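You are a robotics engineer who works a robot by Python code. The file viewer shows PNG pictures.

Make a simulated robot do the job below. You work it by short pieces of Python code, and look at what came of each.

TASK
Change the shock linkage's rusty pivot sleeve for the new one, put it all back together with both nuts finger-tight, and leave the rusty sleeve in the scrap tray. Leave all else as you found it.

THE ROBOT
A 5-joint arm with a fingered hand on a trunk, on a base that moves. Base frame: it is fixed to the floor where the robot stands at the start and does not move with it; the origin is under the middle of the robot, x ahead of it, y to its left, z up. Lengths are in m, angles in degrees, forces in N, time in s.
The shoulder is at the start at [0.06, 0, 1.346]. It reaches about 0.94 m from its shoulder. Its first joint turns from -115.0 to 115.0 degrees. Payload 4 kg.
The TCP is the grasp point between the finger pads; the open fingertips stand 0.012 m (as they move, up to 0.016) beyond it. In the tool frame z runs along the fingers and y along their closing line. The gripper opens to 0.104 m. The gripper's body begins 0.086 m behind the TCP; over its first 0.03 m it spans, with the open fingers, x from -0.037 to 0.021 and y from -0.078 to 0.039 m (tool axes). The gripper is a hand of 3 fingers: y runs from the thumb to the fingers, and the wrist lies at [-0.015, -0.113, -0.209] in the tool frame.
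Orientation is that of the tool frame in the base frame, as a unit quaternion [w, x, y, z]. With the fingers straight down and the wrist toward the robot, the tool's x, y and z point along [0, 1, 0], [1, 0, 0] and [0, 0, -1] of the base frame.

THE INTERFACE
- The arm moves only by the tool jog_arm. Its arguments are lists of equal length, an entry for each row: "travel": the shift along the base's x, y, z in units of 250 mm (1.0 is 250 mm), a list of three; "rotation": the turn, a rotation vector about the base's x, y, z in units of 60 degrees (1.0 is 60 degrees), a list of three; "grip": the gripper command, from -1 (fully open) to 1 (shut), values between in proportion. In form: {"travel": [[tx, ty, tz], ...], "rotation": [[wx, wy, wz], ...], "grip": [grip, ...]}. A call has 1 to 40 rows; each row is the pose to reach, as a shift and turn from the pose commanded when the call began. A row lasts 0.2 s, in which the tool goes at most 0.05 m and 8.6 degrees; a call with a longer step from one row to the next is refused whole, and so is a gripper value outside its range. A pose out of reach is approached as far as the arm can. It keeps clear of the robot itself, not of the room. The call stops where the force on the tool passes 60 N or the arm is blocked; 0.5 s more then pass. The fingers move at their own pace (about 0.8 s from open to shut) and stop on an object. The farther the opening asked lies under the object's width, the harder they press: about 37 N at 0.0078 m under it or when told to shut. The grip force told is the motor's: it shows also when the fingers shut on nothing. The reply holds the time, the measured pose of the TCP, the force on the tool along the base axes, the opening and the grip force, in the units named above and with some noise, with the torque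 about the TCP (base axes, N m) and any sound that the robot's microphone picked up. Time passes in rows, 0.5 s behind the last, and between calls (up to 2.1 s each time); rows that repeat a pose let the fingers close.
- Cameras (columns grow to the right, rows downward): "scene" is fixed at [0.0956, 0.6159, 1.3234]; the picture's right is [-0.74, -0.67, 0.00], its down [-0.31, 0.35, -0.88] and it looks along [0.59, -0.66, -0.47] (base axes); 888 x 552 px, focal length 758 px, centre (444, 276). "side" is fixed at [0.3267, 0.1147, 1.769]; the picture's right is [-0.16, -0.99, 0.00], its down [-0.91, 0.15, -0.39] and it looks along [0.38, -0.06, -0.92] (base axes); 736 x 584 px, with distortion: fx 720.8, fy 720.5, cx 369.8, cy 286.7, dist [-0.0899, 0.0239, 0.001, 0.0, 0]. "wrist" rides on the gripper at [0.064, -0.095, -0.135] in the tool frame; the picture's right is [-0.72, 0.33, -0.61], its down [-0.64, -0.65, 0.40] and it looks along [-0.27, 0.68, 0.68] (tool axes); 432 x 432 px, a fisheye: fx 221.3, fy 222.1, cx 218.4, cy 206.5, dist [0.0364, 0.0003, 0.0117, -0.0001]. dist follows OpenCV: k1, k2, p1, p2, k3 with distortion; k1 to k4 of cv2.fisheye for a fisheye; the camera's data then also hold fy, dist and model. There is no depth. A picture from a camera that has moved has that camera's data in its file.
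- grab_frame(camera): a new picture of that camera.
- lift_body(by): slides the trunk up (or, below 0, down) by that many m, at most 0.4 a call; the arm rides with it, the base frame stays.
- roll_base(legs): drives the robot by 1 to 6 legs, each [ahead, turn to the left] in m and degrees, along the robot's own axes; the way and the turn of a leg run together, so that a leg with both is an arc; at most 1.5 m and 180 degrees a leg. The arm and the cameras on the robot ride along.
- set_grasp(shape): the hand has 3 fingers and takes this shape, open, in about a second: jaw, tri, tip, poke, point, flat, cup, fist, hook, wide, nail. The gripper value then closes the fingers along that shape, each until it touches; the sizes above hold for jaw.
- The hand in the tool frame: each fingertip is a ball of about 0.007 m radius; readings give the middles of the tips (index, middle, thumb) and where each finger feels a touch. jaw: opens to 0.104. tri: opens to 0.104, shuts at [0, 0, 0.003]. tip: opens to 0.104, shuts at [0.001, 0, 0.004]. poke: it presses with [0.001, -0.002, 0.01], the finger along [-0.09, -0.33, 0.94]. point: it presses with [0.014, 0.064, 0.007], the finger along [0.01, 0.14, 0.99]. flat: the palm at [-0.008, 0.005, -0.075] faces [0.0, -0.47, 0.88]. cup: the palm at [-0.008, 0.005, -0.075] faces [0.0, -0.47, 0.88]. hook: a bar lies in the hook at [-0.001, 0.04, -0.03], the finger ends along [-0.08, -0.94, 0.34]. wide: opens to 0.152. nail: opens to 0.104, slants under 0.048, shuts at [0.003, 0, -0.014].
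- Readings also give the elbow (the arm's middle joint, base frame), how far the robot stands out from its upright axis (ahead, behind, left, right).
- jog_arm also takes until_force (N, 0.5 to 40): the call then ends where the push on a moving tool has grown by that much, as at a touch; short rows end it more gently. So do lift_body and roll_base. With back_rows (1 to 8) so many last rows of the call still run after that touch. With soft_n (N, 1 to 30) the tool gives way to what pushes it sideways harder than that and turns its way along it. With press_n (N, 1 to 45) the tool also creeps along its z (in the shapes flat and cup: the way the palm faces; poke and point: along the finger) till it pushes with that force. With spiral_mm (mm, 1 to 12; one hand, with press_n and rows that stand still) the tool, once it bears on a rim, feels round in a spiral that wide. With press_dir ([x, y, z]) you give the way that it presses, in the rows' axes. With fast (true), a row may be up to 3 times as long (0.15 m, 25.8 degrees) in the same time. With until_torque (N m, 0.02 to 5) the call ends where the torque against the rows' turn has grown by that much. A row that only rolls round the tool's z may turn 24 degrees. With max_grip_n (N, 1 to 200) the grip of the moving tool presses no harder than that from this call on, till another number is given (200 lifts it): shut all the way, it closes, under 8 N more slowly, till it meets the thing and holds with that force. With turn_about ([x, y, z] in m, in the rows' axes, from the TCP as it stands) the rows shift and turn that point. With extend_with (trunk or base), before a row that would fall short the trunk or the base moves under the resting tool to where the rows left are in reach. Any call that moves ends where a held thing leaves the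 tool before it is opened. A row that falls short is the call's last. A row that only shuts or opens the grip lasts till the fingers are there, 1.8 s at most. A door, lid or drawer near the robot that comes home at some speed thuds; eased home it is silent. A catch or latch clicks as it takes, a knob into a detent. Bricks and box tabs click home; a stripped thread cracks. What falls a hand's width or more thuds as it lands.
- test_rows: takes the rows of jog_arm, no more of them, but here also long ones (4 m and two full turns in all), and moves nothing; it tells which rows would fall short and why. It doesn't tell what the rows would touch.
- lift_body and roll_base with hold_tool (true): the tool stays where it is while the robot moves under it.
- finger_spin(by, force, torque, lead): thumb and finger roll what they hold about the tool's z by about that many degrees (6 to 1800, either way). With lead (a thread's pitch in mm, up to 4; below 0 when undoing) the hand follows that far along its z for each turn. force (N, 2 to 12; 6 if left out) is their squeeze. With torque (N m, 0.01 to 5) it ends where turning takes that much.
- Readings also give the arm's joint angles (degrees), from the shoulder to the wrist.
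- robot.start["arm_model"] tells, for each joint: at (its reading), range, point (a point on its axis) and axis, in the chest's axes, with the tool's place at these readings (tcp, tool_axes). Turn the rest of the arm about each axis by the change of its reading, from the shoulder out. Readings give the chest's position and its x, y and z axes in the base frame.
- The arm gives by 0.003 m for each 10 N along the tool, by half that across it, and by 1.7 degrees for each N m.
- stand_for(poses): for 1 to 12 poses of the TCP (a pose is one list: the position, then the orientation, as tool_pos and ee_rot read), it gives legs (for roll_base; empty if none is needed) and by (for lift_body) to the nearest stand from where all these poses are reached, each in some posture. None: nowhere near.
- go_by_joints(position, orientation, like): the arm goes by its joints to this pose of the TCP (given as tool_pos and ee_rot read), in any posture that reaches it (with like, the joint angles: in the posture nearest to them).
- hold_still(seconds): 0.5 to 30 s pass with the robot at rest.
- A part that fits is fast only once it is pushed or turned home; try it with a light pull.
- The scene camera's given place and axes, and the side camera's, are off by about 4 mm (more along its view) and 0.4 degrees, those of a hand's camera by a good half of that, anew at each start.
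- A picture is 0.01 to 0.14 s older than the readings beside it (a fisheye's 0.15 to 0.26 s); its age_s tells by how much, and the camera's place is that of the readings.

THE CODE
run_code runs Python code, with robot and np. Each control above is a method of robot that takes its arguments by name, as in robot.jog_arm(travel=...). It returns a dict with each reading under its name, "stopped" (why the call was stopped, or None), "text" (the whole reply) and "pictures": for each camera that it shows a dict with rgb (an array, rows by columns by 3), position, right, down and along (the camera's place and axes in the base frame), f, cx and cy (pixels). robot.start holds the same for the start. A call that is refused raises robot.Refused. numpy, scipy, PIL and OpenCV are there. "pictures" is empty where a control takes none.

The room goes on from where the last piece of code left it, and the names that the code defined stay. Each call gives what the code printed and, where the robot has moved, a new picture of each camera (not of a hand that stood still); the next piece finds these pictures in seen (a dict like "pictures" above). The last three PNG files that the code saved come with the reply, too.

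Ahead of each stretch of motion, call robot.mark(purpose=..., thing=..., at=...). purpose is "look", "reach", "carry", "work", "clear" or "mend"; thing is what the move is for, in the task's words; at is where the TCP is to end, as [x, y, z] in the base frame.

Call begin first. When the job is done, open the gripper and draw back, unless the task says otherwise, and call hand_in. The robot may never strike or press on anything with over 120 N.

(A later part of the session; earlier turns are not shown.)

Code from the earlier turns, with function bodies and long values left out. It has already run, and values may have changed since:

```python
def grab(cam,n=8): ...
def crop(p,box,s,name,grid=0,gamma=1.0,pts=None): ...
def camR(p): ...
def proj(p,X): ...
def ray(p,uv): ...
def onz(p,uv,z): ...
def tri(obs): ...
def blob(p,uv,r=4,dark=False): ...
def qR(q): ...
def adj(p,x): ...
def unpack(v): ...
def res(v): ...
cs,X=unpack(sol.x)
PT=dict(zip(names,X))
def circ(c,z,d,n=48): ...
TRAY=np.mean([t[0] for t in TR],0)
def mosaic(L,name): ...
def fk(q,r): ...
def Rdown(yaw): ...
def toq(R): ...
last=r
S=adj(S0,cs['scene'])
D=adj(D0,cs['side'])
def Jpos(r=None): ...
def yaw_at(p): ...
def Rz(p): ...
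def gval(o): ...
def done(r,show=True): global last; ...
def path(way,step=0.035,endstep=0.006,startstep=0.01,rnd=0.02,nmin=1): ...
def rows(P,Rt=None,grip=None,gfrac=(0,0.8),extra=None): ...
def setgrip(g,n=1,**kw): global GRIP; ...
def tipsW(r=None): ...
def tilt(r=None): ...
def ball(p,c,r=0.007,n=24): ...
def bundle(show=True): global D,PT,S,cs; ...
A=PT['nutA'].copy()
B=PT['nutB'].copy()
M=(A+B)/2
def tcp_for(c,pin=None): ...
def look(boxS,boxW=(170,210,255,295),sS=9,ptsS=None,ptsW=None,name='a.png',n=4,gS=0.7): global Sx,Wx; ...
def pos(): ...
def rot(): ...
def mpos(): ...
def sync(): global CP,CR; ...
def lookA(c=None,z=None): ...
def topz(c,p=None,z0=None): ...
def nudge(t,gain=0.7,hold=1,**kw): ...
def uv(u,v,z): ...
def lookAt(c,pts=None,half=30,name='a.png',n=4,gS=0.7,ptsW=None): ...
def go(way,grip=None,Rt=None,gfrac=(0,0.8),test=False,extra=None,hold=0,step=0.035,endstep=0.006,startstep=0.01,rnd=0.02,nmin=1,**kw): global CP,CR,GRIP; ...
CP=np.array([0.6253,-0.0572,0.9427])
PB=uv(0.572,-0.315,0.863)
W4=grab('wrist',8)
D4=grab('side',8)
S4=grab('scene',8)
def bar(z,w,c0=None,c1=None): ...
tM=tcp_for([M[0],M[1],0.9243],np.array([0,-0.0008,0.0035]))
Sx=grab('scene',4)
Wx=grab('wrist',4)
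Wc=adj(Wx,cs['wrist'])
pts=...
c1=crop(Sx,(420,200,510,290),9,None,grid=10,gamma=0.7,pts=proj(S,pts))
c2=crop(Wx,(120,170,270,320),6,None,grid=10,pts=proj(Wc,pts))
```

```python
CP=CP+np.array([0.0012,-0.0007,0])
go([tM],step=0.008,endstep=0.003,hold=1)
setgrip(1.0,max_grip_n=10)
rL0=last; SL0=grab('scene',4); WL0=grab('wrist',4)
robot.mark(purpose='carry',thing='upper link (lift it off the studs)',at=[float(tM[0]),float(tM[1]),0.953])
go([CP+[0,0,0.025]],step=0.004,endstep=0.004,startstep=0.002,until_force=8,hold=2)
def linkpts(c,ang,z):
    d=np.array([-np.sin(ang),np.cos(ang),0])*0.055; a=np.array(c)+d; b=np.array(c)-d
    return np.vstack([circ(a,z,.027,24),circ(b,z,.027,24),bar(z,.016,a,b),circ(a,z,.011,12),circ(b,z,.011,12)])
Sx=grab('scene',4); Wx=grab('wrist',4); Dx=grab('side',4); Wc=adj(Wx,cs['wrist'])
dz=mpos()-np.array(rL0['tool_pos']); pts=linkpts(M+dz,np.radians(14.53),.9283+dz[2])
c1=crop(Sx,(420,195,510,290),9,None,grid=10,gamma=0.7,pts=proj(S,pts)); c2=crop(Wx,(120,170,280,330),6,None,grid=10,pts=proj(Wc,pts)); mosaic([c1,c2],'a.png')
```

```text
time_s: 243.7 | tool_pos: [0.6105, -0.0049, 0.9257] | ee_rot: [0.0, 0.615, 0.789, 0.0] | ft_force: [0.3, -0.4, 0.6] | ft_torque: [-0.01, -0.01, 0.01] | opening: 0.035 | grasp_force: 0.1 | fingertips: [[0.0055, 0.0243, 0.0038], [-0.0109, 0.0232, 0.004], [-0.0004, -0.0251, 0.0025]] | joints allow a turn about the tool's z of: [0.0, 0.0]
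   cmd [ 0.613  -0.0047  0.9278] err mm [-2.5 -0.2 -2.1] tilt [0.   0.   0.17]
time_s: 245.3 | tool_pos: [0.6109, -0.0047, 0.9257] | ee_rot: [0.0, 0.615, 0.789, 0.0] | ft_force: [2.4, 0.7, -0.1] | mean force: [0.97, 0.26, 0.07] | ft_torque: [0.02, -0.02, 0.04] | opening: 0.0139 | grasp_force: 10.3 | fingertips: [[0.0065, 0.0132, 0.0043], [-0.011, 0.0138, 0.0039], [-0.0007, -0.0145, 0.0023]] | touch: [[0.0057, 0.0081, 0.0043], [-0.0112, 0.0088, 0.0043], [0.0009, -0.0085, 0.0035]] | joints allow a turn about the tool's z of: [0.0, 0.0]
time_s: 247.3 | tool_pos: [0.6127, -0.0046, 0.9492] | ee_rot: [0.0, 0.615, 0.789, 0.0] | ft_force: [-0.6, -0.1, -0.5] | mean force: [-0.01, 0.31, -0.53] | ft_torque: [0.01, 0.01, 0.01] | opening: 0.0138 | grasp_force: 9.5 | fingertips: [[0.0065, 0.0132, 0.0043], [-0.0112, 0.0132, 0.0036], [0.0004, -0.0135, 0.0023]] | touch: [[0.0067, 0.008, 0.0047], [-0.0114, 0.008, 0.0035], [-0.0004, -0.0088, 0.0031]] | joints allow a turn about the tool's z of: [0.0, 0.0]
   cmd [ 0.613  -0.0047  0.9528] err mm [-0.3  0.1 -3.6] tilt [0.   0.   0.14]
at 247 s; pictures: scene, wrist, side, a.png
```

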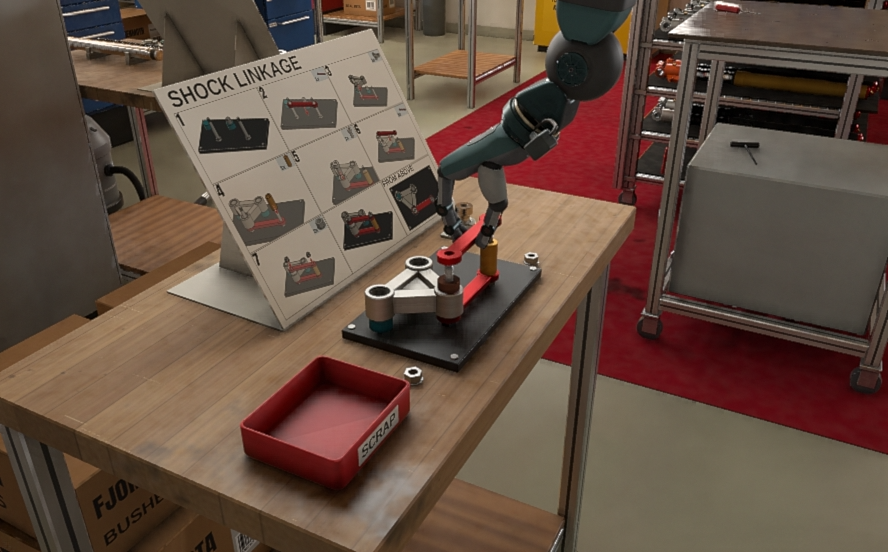

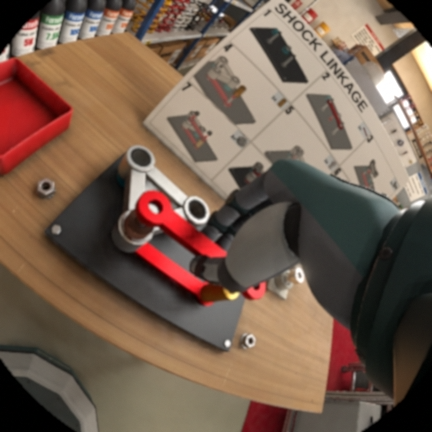

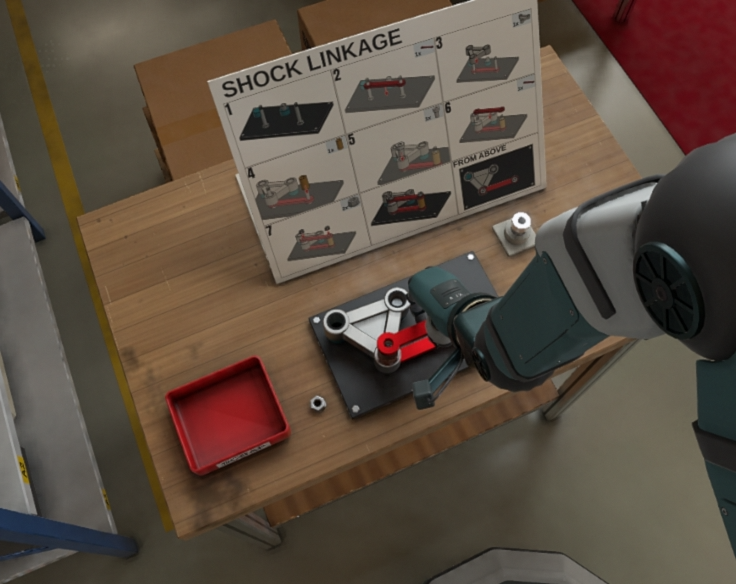

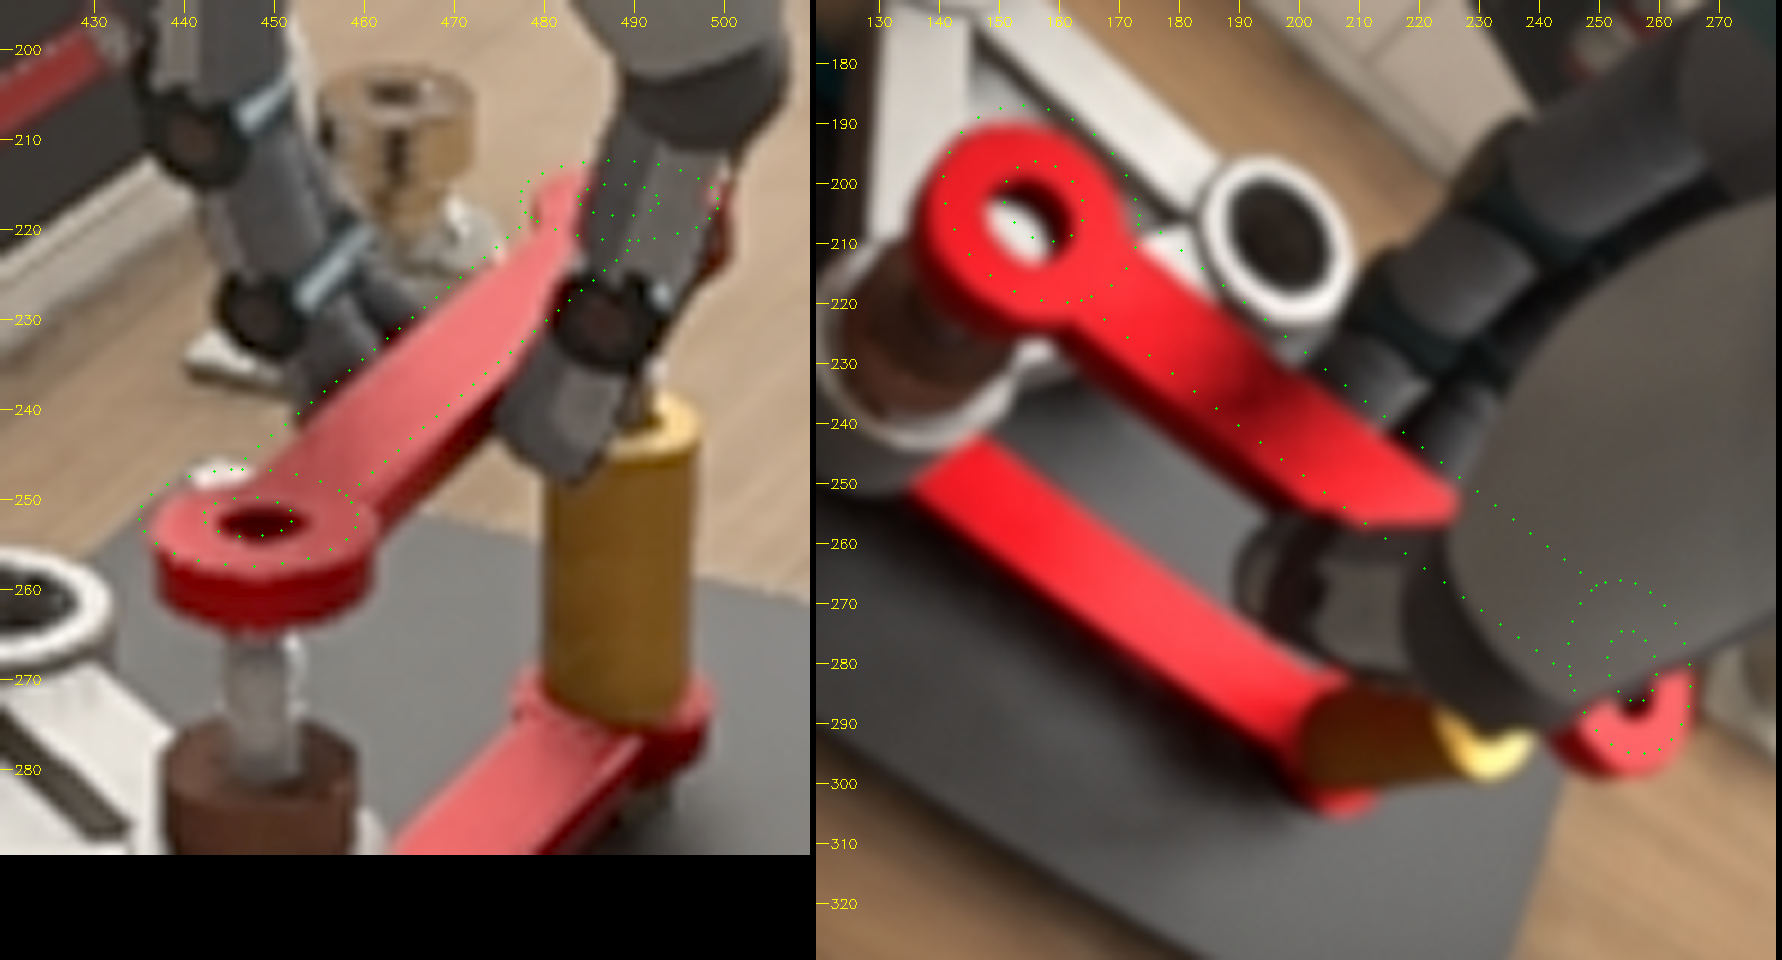

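```python
CP=CP+np.array([-0.0008,0,-0.0025])
RM=(PT['r1']+PT['r2'])/2; print(RM)
robot.mark(purpose='carry',thing='upper link (rest it on the rocker\'s far bosses)',at=[float(RM[0]),float(RM[1]),0.912])
go([CP+[0.006,0.004,0.007],[RM[0],RM[1],0.953],[RM[0],RM[1],0.920]],step=0.025,rnd=0.018,endstep=0.004,startstep=0.005,hold=1)
Sx=grab('scene',4); Wx=grab('wrist',4); Wc=adj(Wx,cs['wrist'])
c=mpos(); pts=linkpts(c,yaw_at(c),c[2]+0.0026)
c1=crop(Sx,(355,205,475,315),8,None,grid=10,gamma=0.8,pts=proj(S,pts)); c2=crop(Wx,(120,170,280,330),5,None,grid=10,pts=proj(Wc,pts)); mosaic([c1,c2],'a.png')
```

```text
[0.6601 0.0646 0.9068]
time_s: 249.3 | tool_pos: [0.6595, 0.0644, 0.9205] | ee_rot: [-0.002, 0.577, 0.817, 0.0] | ft_force: [-0.3, -0.3, 0.4] | ft_torque: [0.0, 0.0, -0.01] | opening: 0.0138 | grasp_force: 9.9 | fingertips: [[0.0065, 0.0132, 0.0043], [-0.0112, 0.0132, 0.0036], [0.0004, -0.0135, 0.0023]] | touch: [[0.0064, 0.0077, 0.0031], [-0.0108, 0.008, 0.0037], [-0.0004, -0.0087, 0.0031]] | joints allow a turn about the tool's z of: [0.0, 0.0]
   cmd [0.6601 0.0646 0.92  ] err mm [-0.6 -0.2  0.5] tilt [0.13 0.19 0.42]
at 249 s; pictures: scene, wrist, side, a.png
```

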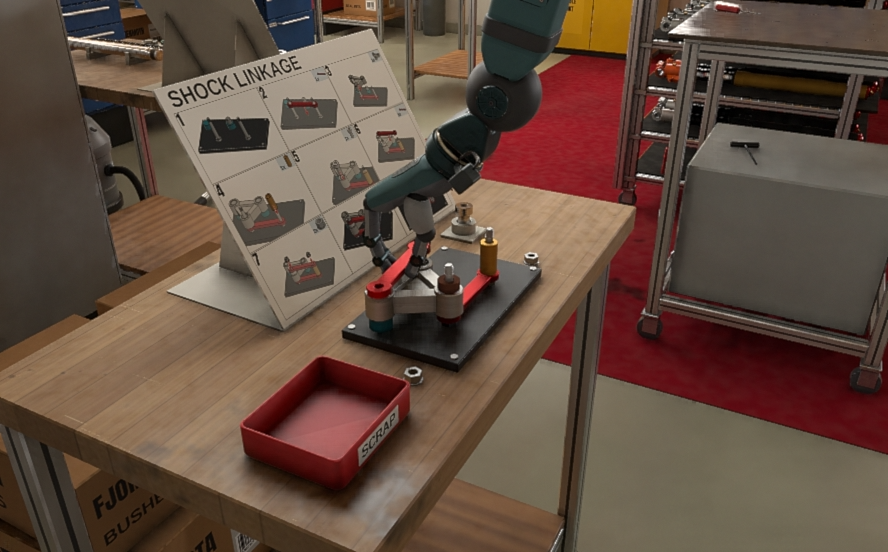

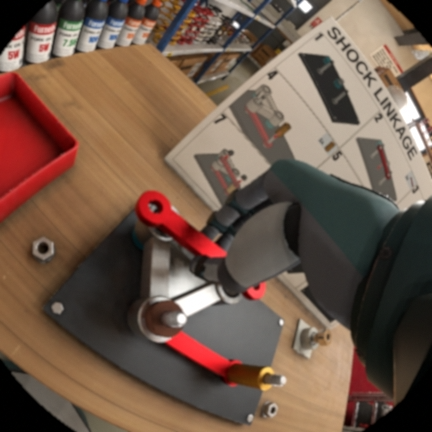

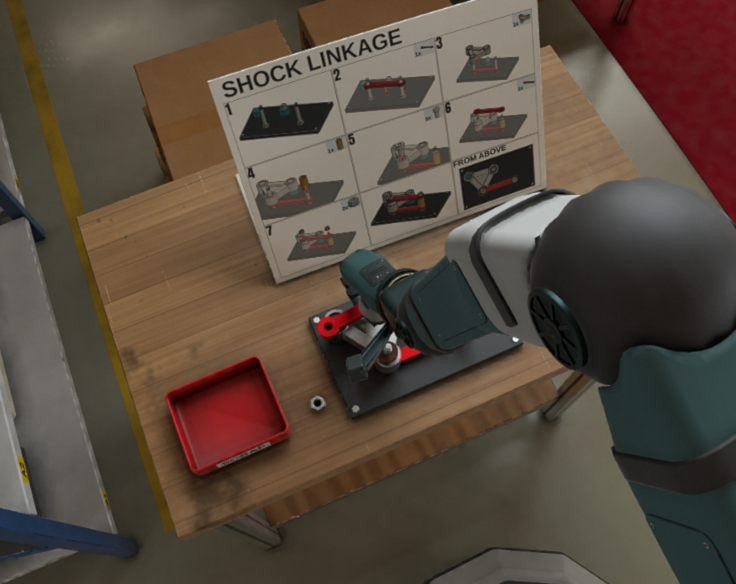

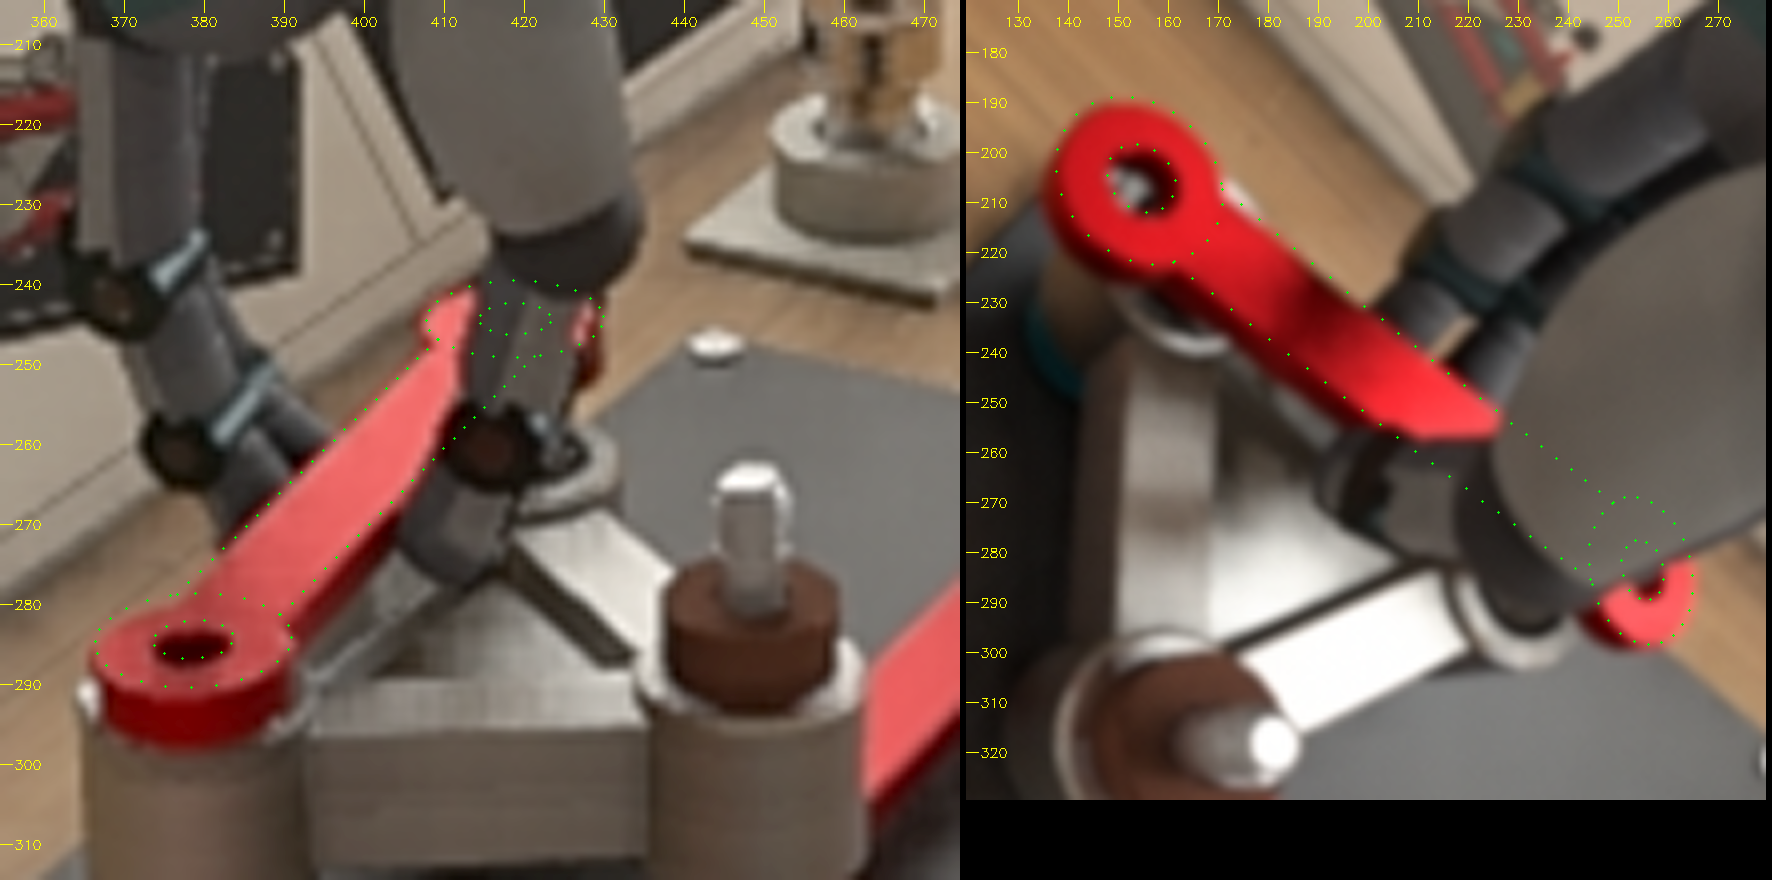

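```python
go([CP-[0,0,0.012]],step=0.002,endstep=0.002,startstep=0.002,until_force=2)
rL1=last; CPL1=CP.copy()
robot.mark(purpose='clear',thing='upper link (let go)',at=[float(RM[0]),float(RM[1]),0.955])
setgrip(gval(0.028))
Sx=grab('scene',4); Wx=grab('wrist',4); Wc=adj(Wx,cs['wrist'])
c=np.array(rL1['tool_pos']); pts=linkpts(c,yaw_at(c),0.9148)
c1=crop(Sx,(355,205,475,315),8,None,grid=10,gamma=0.8,pts=proj(S,pts)); c2=crop(Wx,(120,170,280,330),5,None,grid=10,pts=proj(Wc,pts)); mosaic([c1,c2],'b.png')
tS=tcp_for([A[0],A[1],0.916],np.array([-0.0020,-0.0012,0.0035])); print(tS)
robot.mark(purpose='reach',thing='rusty pivot sleeve',at=tS.tolist())
go([[RM[0],RM[1],0.960],[tS[0],tS[1],0.962],[tS[0],tS[1],0.938]],grip=gval(0.040),gfrac=(0.25,0.7),step=0.025,rnd=0.015,endstep=0.004,hold=2)
Sx=grab('scene',4); Wx=grab('wrist',4); Wc=adj(Wx,cs['wrist'])
pts=np.vstack([linkpts(c,yaw_at(c),0.9148),circ(A,.9203,.024,24),circ(A,.937,.006,8),tipsW()])
c1=crop(Sx,(355,205,485,315),7,None,grid=10,gamma=0.8,pts=proj(S,pts)); c2=crop(Wx,(150,160,280,290),6,None,grid=10,pts=proj(Wc,pts)); mosaic([c1,c2],'a.png')
```

```text
time_s: 251.0 | tool_pos: [0.6603, 0.064, 0.9139] | ee_rot: [-0.002, 0.577, 0.817, 0.0] | ft_force: [-0.7, -0.4, -0.1] | ft_torque: [-0.01, -0.01, 0.01] | opening: 0.0139 | grasp_force: 9.8 | fingertips: [[0.0061, 0.0115, 0.0041], [-0.0112, 0.0132, 0.0036], [-0.0008, -0.0149, 0.003]] | touch: [[0.0062, 0.0074, 0.0042], [-0.0114, 0.0075, 0.0043], [-0.0006, -0.009, 0.0031]] | joints allow a turn about the tool's z of: [0.0, 0.0] | stopped in row 6: the force on the tool changed by as much as was asked; the commanded pose now lies on the row's line, as far along as the tool got
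   cmd [0.6601 0.0646 0.9139] err mm [ 0.2 -0.6  0. ] tilt [0.13 0.19 0.35]
time_s: 252.1 | tool_pos: [0.6604, 0.0639, 0.9138] | ee_rot: [-0.002, 0.577, 0.817, 0.0] | ft_force: [0.8, -0.5, 0.2] | mean force: [-0.18, 0.13, 0.42] | ft_torque: [0.01, -0.03, 0.0] | opening: 0.0279 | grasp_force: 0.0 | fingertips: [[0.0063, 0.0218, 0.004], [-0.012, 0.0206, 0.0039], [-0.0002, -0.0222, 0.0027]] | joints allow a turn about the tool's z of: [0.0, 0.0]
[0.5988 0.0507 0.9195]
time_s: 254.1 | tool_pos: [0.5976, 0.0508, 0.9359] | ee_rot: [-0.001, 0.57, 0.822, 0.002] | ft_force: [-0.3, 0.5, 0.8] | mean force: [0.01, 0.44, -0.24] | ft_torque: [-0.02, 0.0, -0.04] | opening: 0.0395 | grasp_force: 0.1 | fingertips: [[0.0063, 0.0259, 0.0037], [-0.0113, 0.0264, 0.0039], [-0.0008, -0.0283, 0.003]] | joints allow a turn about the tool's z of: [0.0, 0.0]
   cmd [0.5988 0.0507 0.938 ] err mm [-1.2  0.1 -2.1] tilt [-0.12  0.22  0.4 ]
at 254 s; pictures: scene, wrist, side, b.png, a.png
```

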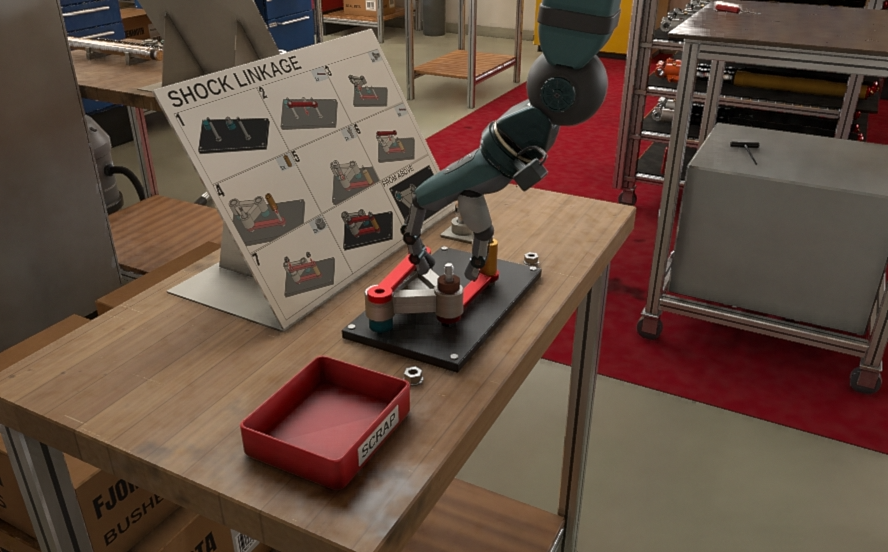

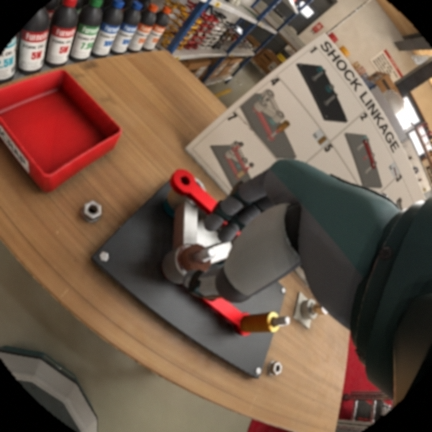

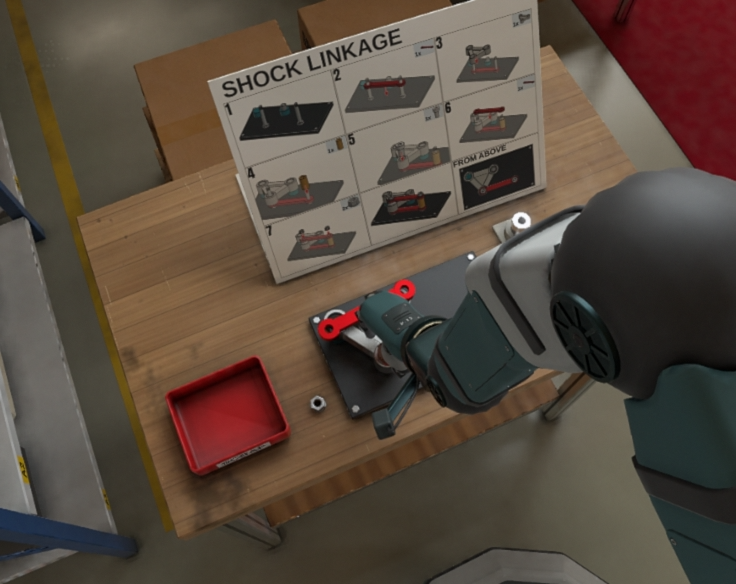

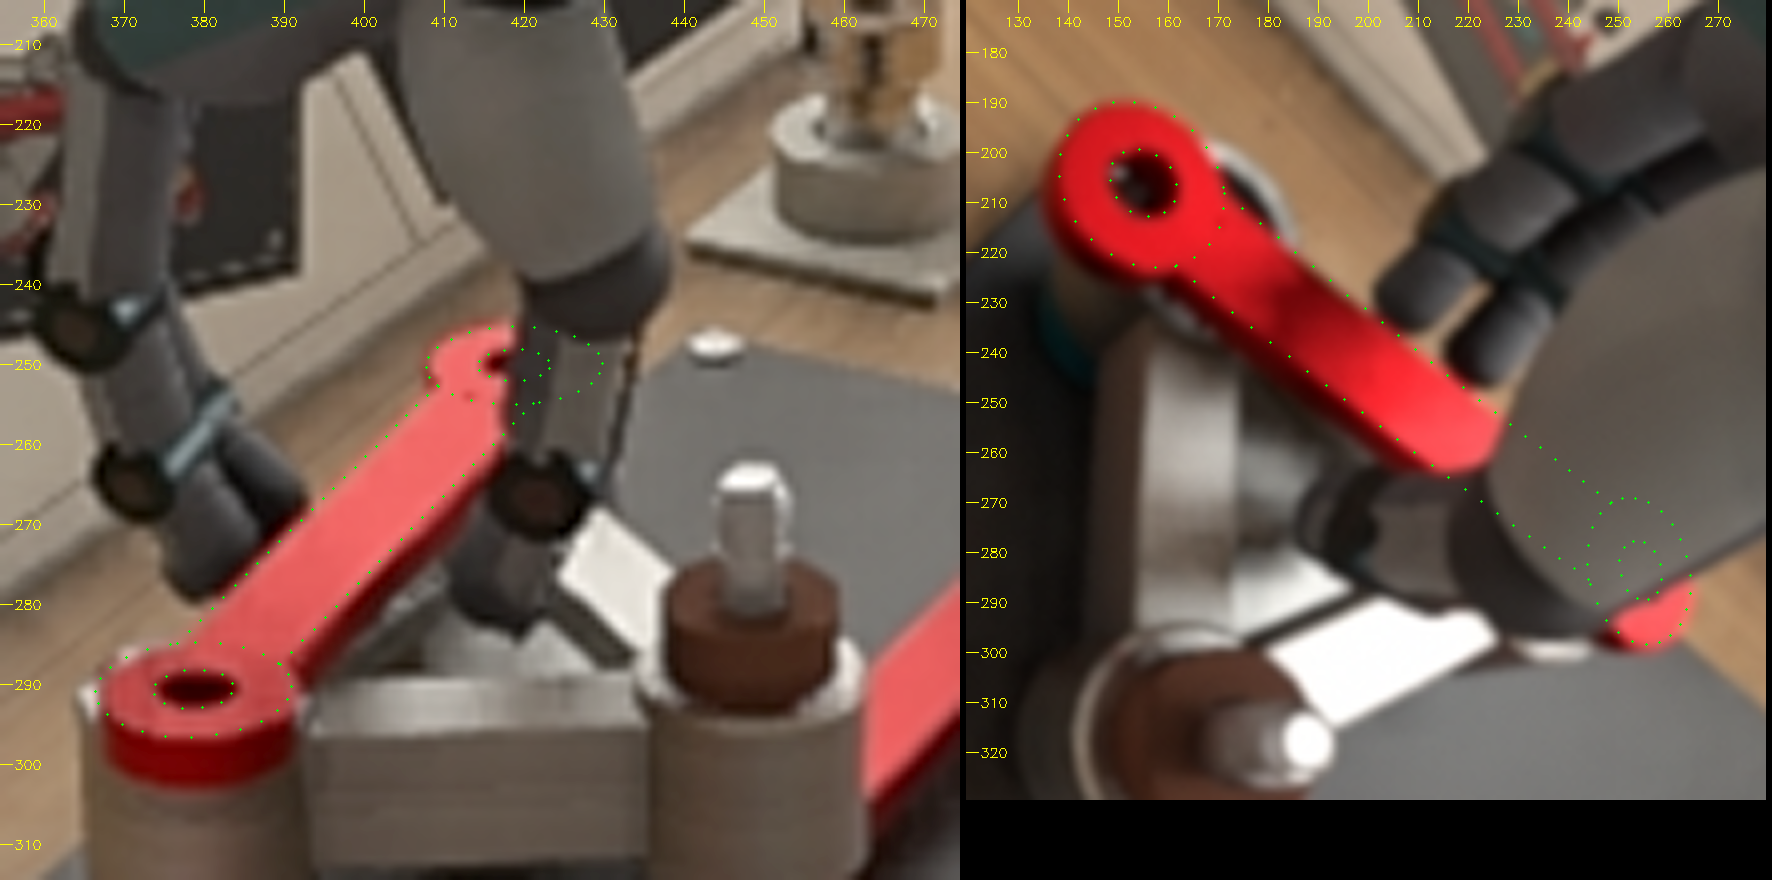

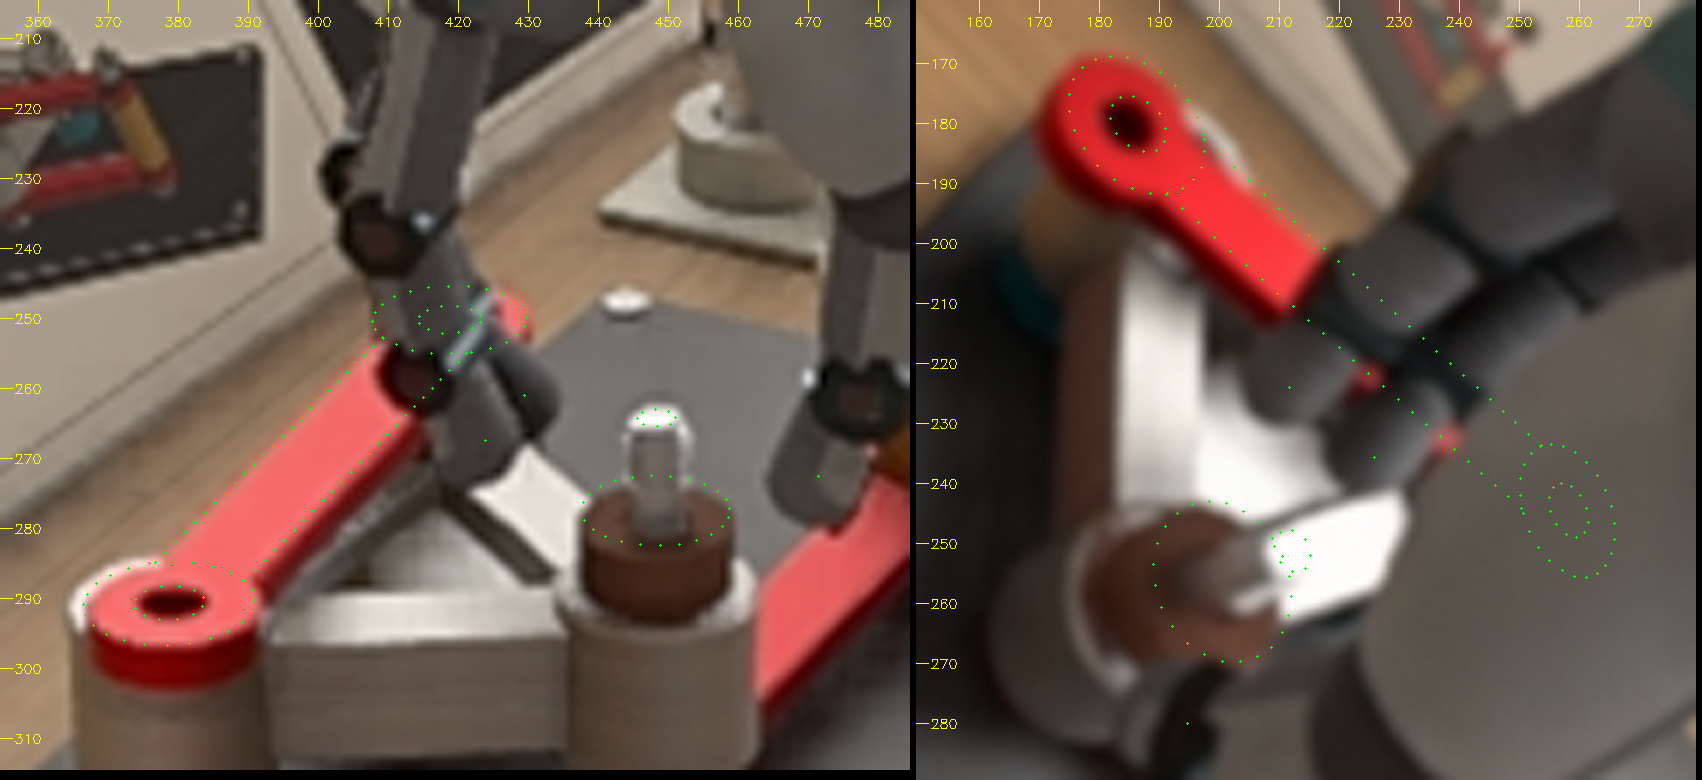

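```python
CP=CP+np.array([-0.0005,0,-0.0015])
go([[tS[0],tS[1],0.9188]],step=0.006,endstep=0.003,hold=1,until_force=3)
setgrip(1.0,max_grip_n=10)
rS0=last; SS0=grab('scene',4); WS0=grab('wrist',4)
robot.mark(purpose='work',thing='rusty pivot sleeve (draw it out of the rocker)',at=[float(tS[0]),float(tS[1]),0.985])
go([CP+[0,0,0.018]],step=0.004,endstep=0.004,startstep=0.002,until_force=6)
Sx=grab('scene',4); Wx=grab('wrist',4)
c1=crop(SS0,(405,235,495,325),9,None,grid=10,gamma=0.7); c2=crop(Sx,(405,235,495,325),9,None,grid=10,gamma=0.7); mosaic([c1,c2],'a.png')
```

```text
time_s: 255.3 | tool_pos: [0.5998, 0.0508, 0.9188] | ee_rot: [-0.001, 0.57, 0.822, 0.002] | ft_force: [-0.4, -0.2, 0.4] | ft_torque: [-0.02, 0.03, 0.03] | opening: 0.0395 | grasp_force: 0.0 | fingertips: [[0.0063, 0.0259, 0.0037], [-0.0113, 0.0264, 0.0039], [-0.0008, -0.0283, 0.003]] | joints allow a turn about the tool's z of: [0.0, 0.0]
   cmd [0.5988 0.0507 0.9188] err mm [1.  0.1 0. ] tilt [-0.12  0.22  0.31]
time_s: 256.8 | tool_pos: [0.601, 0.0528, 0.9209] | ee_rot: [0.0, 0.57, 0.822, 0.003] | ft_force: [1.9, 1.8, 0.5] | mean force: [0.66, 0.28, 0.45] | ft_torque: [0.02, -0.01, -0.01] | opening: 0.0173 | grasp_force: 10.4 | fingertips: [[0.0068, 0.0117, 0.006], [-0.011, 0.0128, 0.0044], [-0.0001, -0.0223, 0.0033]] | touch: [[0.0043, 0.0084, 0.0051], [-0.0093, 0.0079, 0.0038], [-0.0015, -0.0158, 0.003]] | joints allow a turn about the tool's z of: [0.0, 0.0]
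time_s: 258.2 | tool_pos: [0.6002, 0.0518, 0.938] | ee_rot: [0.001, 0.57, 0.822, 0.002] | ft_force: [1.1, 2.5, -1.8] | ft_torque: [0.05, -0.02, 0.02] | opening: 0.018 | grasp_force: 9.9 | fingertips: [[0.0053, 0.013, 0.0042], [-0.011, 0.0128, 0.0044], [0.0009, -0.022, 0.0031]] | touch: [[0.0043, 0.0083, 0.0037], [-0.0081, 0.0081, 0.0045], [-0.001, -0.0162, 0.003]] | joints allow a turn about the tool's z of: [0.0, 0.0]
   cmd [0.5988 0.0507 0.9368] err mm [1.4 1.1 1.2] tilt [-0.25  0.04  0.4 ]
at 258 s; pictures: scene, wrist, side, a.png
```

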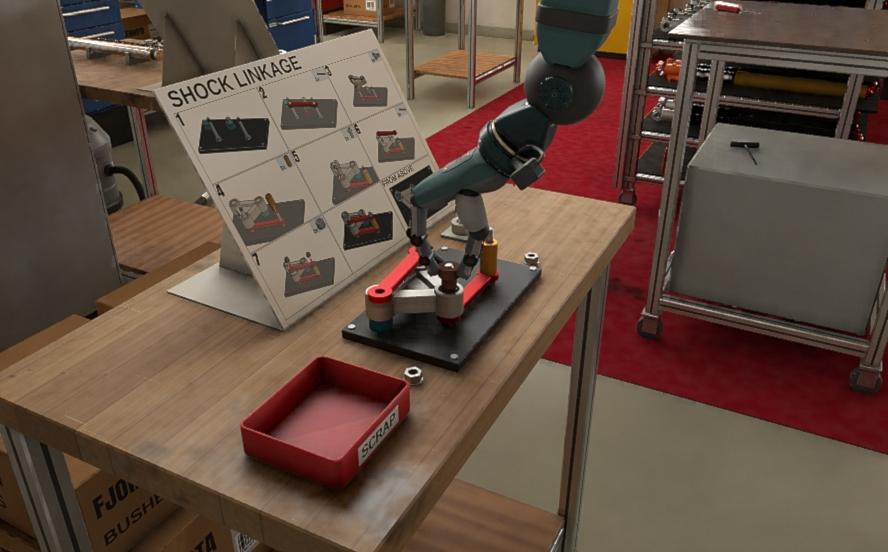

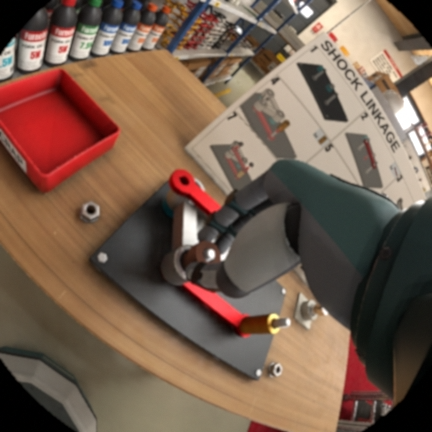

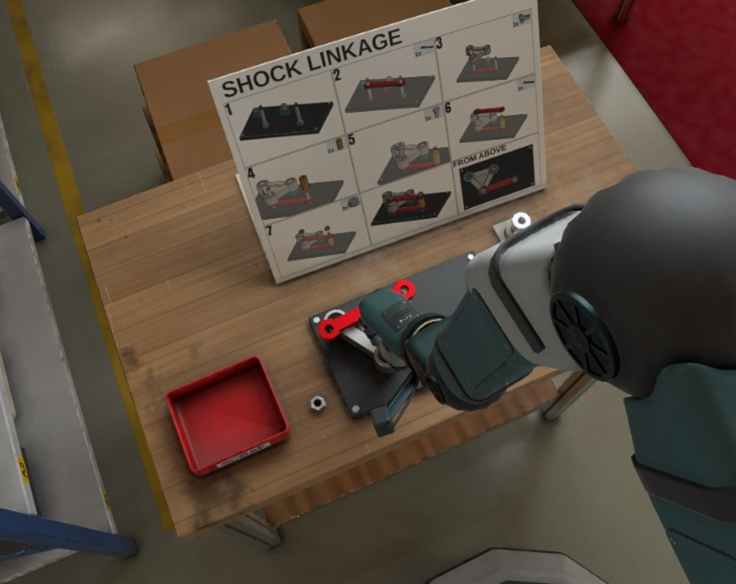

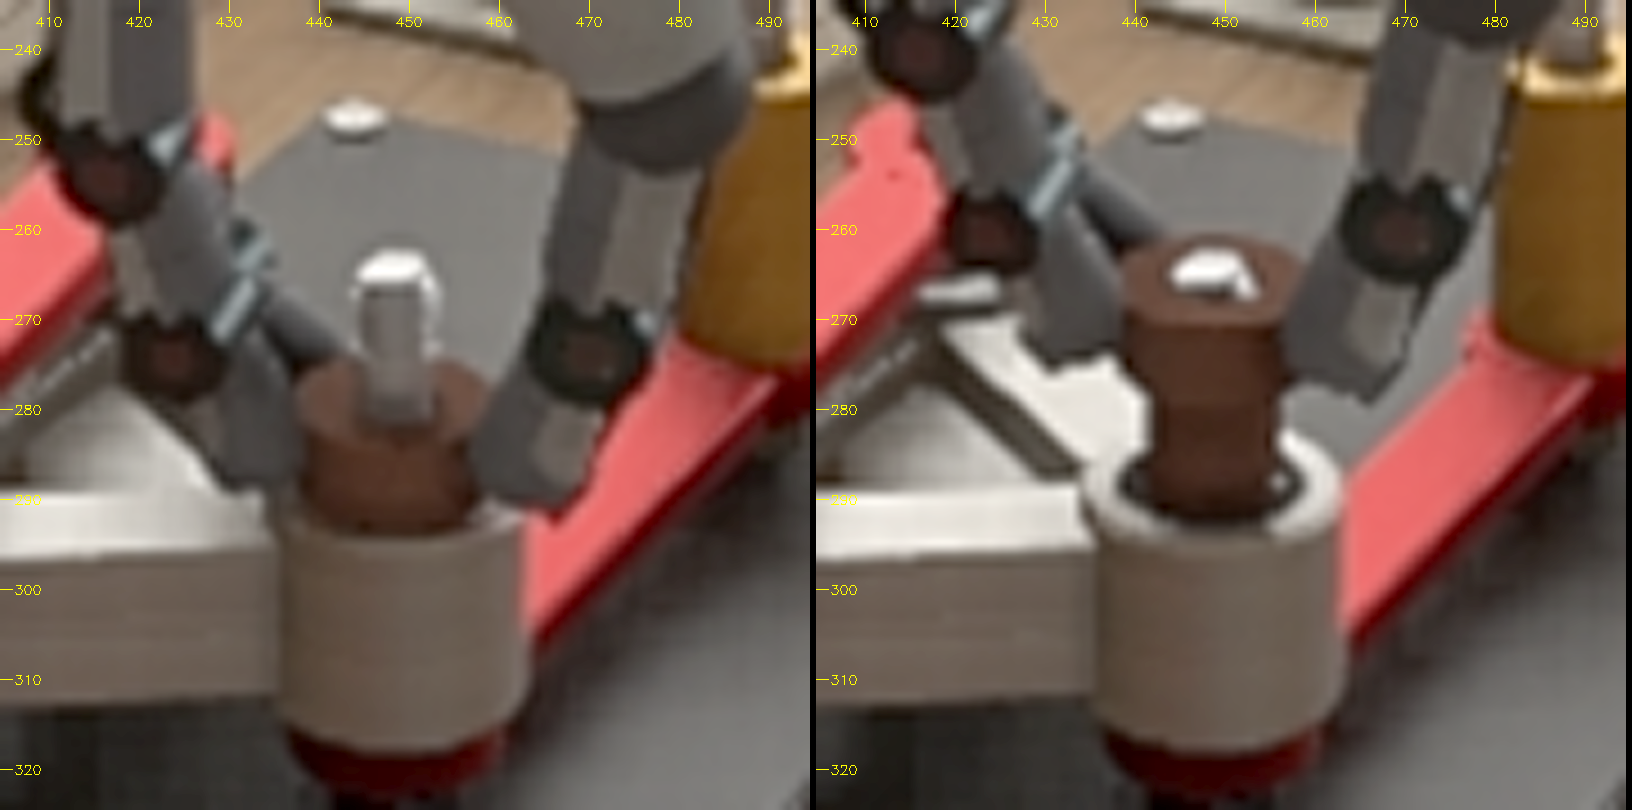

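```python
go([CP+[0.0003,0.0006,0.008],CP+[0.0003,0.0006,0.052]],step=0.005,endstep=0.005,startstep=0.003,until_force=6,hold=1)
rS1=last
Sx=grab('scene',6); Wx=grab('wrist',6); SS1=Sx; WS1=Wx; Wc=adj(Wx,cs['wrist'])
pts=np.vstack([circ(A,.9068,.022,24),circ(A,.9068,.033,24),circ(A,.937,.006,8),tipsW()])
c1=crop(Sx,(410,200,490,310),8,None,grid=10,gamma=0.7,pts=proj(S,pts)); c2=crop(Wx,(140,210,240,310),9,None,grid=10,gamma=0.8,pts=proj(Wc,pts)); mosaic([c1,c2],'a.png')
```

```text
time_s: 260.9 | tool_pos: [0.5997, 0.052, 0.99] | ee_rot: [-0.001, 0.57, 0.822, 0.002] | ft_force: [-0.5, 0.2, -0.2] | ft_torque: [0.01, -0.03, 0.01] | opening: 0.0173 | grasp_force: 9.6 | fingertips: [[0.0056, 0.0112, 0.0037], [-0.011, 0.0128, 0.0044], [0.0002, -0.0226, 0.0027]] | touch: [[0.0026, 0.0075, 0.0043], [-0.0093, 0.0077, 0.0038], [-0.0005, -0.0164, 0.002]] | joints allow a turn about the tool's z of: [0.0, 0.0]
   cmd [0.5991 0.0513 0.9888] err mm [0.6 0.7 1.2] tilt [-0.12  0.22  0.44]
at 261 s; pictures: scene, wrist, side, a.png
```

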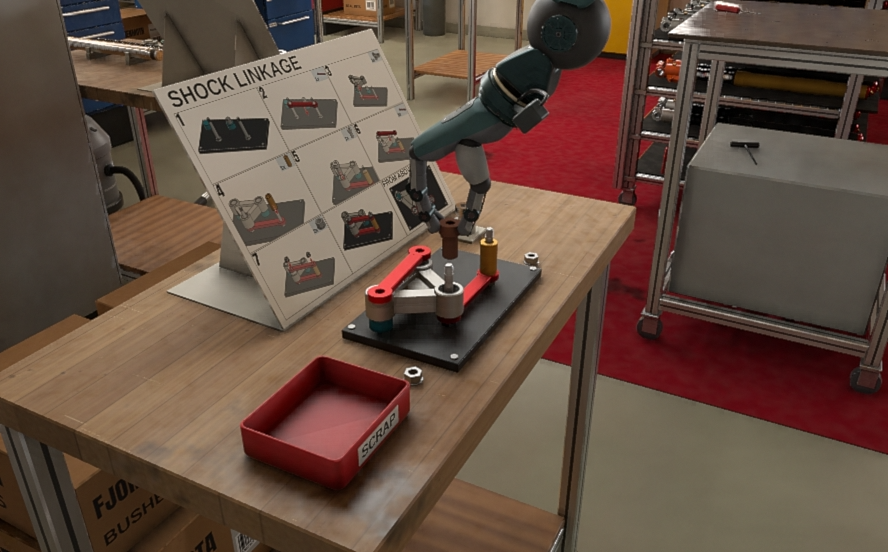

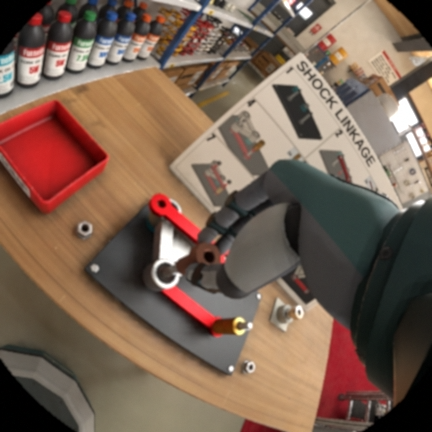

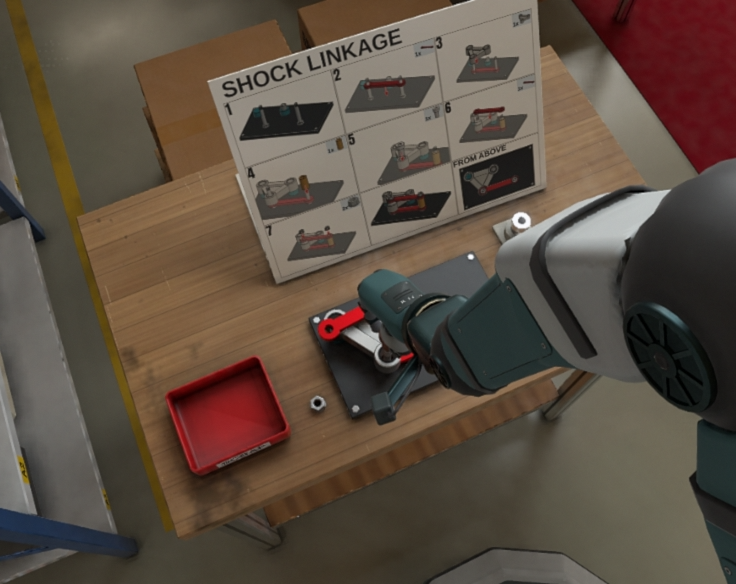

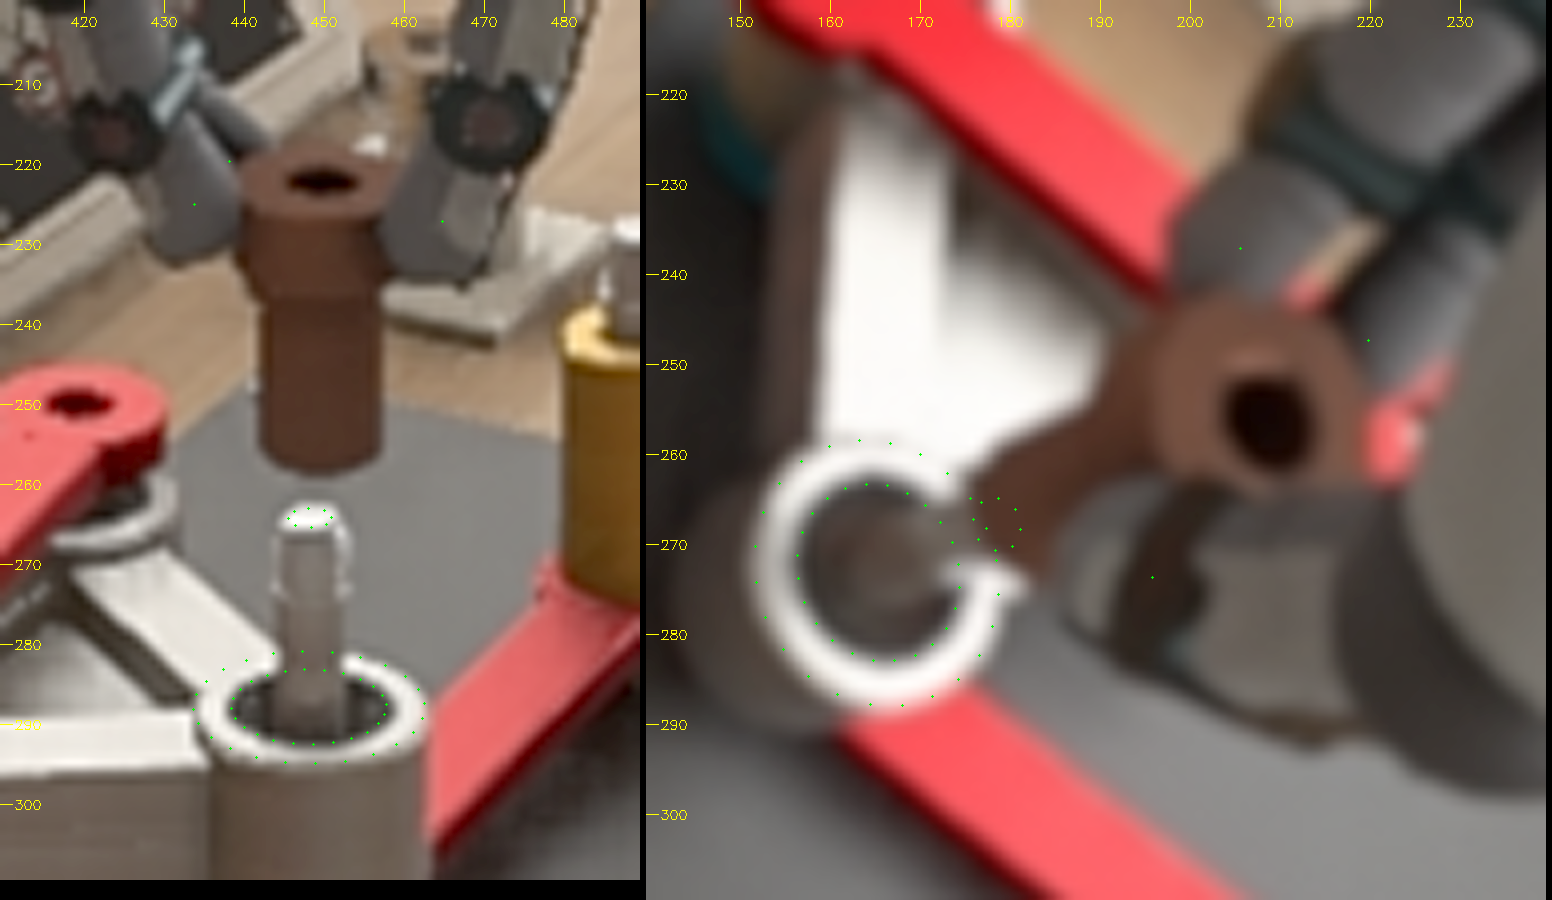

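```python
T=PTray=np.array([TRAY[0]+0.002,TRAY[1]-0.004,0.898])
robot.mark(purpose='carry',thing='rusty pivot sleeve (into the scrap tray)',at=T.tolist())
go([[0.585,0.13,0.992],[T[0],T[1],0.972],[T[0],T[1],0.905]],rnd=0.035,endstep=0.004)
go([CP-[0,0,0.014]],step=0.002,endstep=0.002,startstep=0.002,until_force=2)
lookAt(mpos()-[0,0,0.02],tipsW(),half=60)
```

```text
time_s: 263.7 | tool_pos: [0.5643, 0.256, 0.9072] | ee_rot: [-0.002, 0.413, 0.911, 0.0] | ft_force: [-0.5, 0.4, -0.3] | ft_torque: [0.02, -0.02, -0.01] | opening: 0.0173 | grasp_force: 10.4 | fingertips: [[0.0056, 0.0112, 0.0037], [-0.011, 0.0128, 0.0044], [0.0002, -0.0226, 0.0027]] | touch: [[0.0026, 0.0068, 0.0043], [-0.009, 0.0081, 0.0041], [-0.001, -0.0157, 0.0029]] | joints allow a turn about the tool's z of: [0.0, 0.0]
   cmd [0.5641 0.2557 0.905 ] err mm [0.2 0.3 2.2] tilt [0.09 0.21 0.3 ]
time_s: 265.8 | tool_pos: [0.5641, 0.2563, 0.896] | ee_rot: [-0.002, 0.413, 0.911, 0.0] | ft_force: [1.0, 1.0, 0.5] | ft_torque: [-0.01, 0.0, 0.02] | opening: 0.0175 | grasp_force: 10.1 | fingertips: [[0.0069, 0.0092, 0.0042], [-0.0123, 0.013, 0.0042], [0.0002, -0.0226, 0.0027]] | touch: [[0.0039, 0.0068, 0.0037], [-0.009, 0.0083, 0.0041], [-0.0008, -0.0162, 0.003]] | joints allow a turn about the tool's z of: [0.0, 0.0] | stopped in row 7: the force on the tool changed by as much as was asked; the commanded pose now lies on the row's line, as far along as the tool got
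   cmd [0.5641 0.2557 0.896 ] err mm [ 0.   0.6 -0. ] tilt [0.09 0.21 0.34]
at 266 s; pictures: scene, wrist, side, a.png
```

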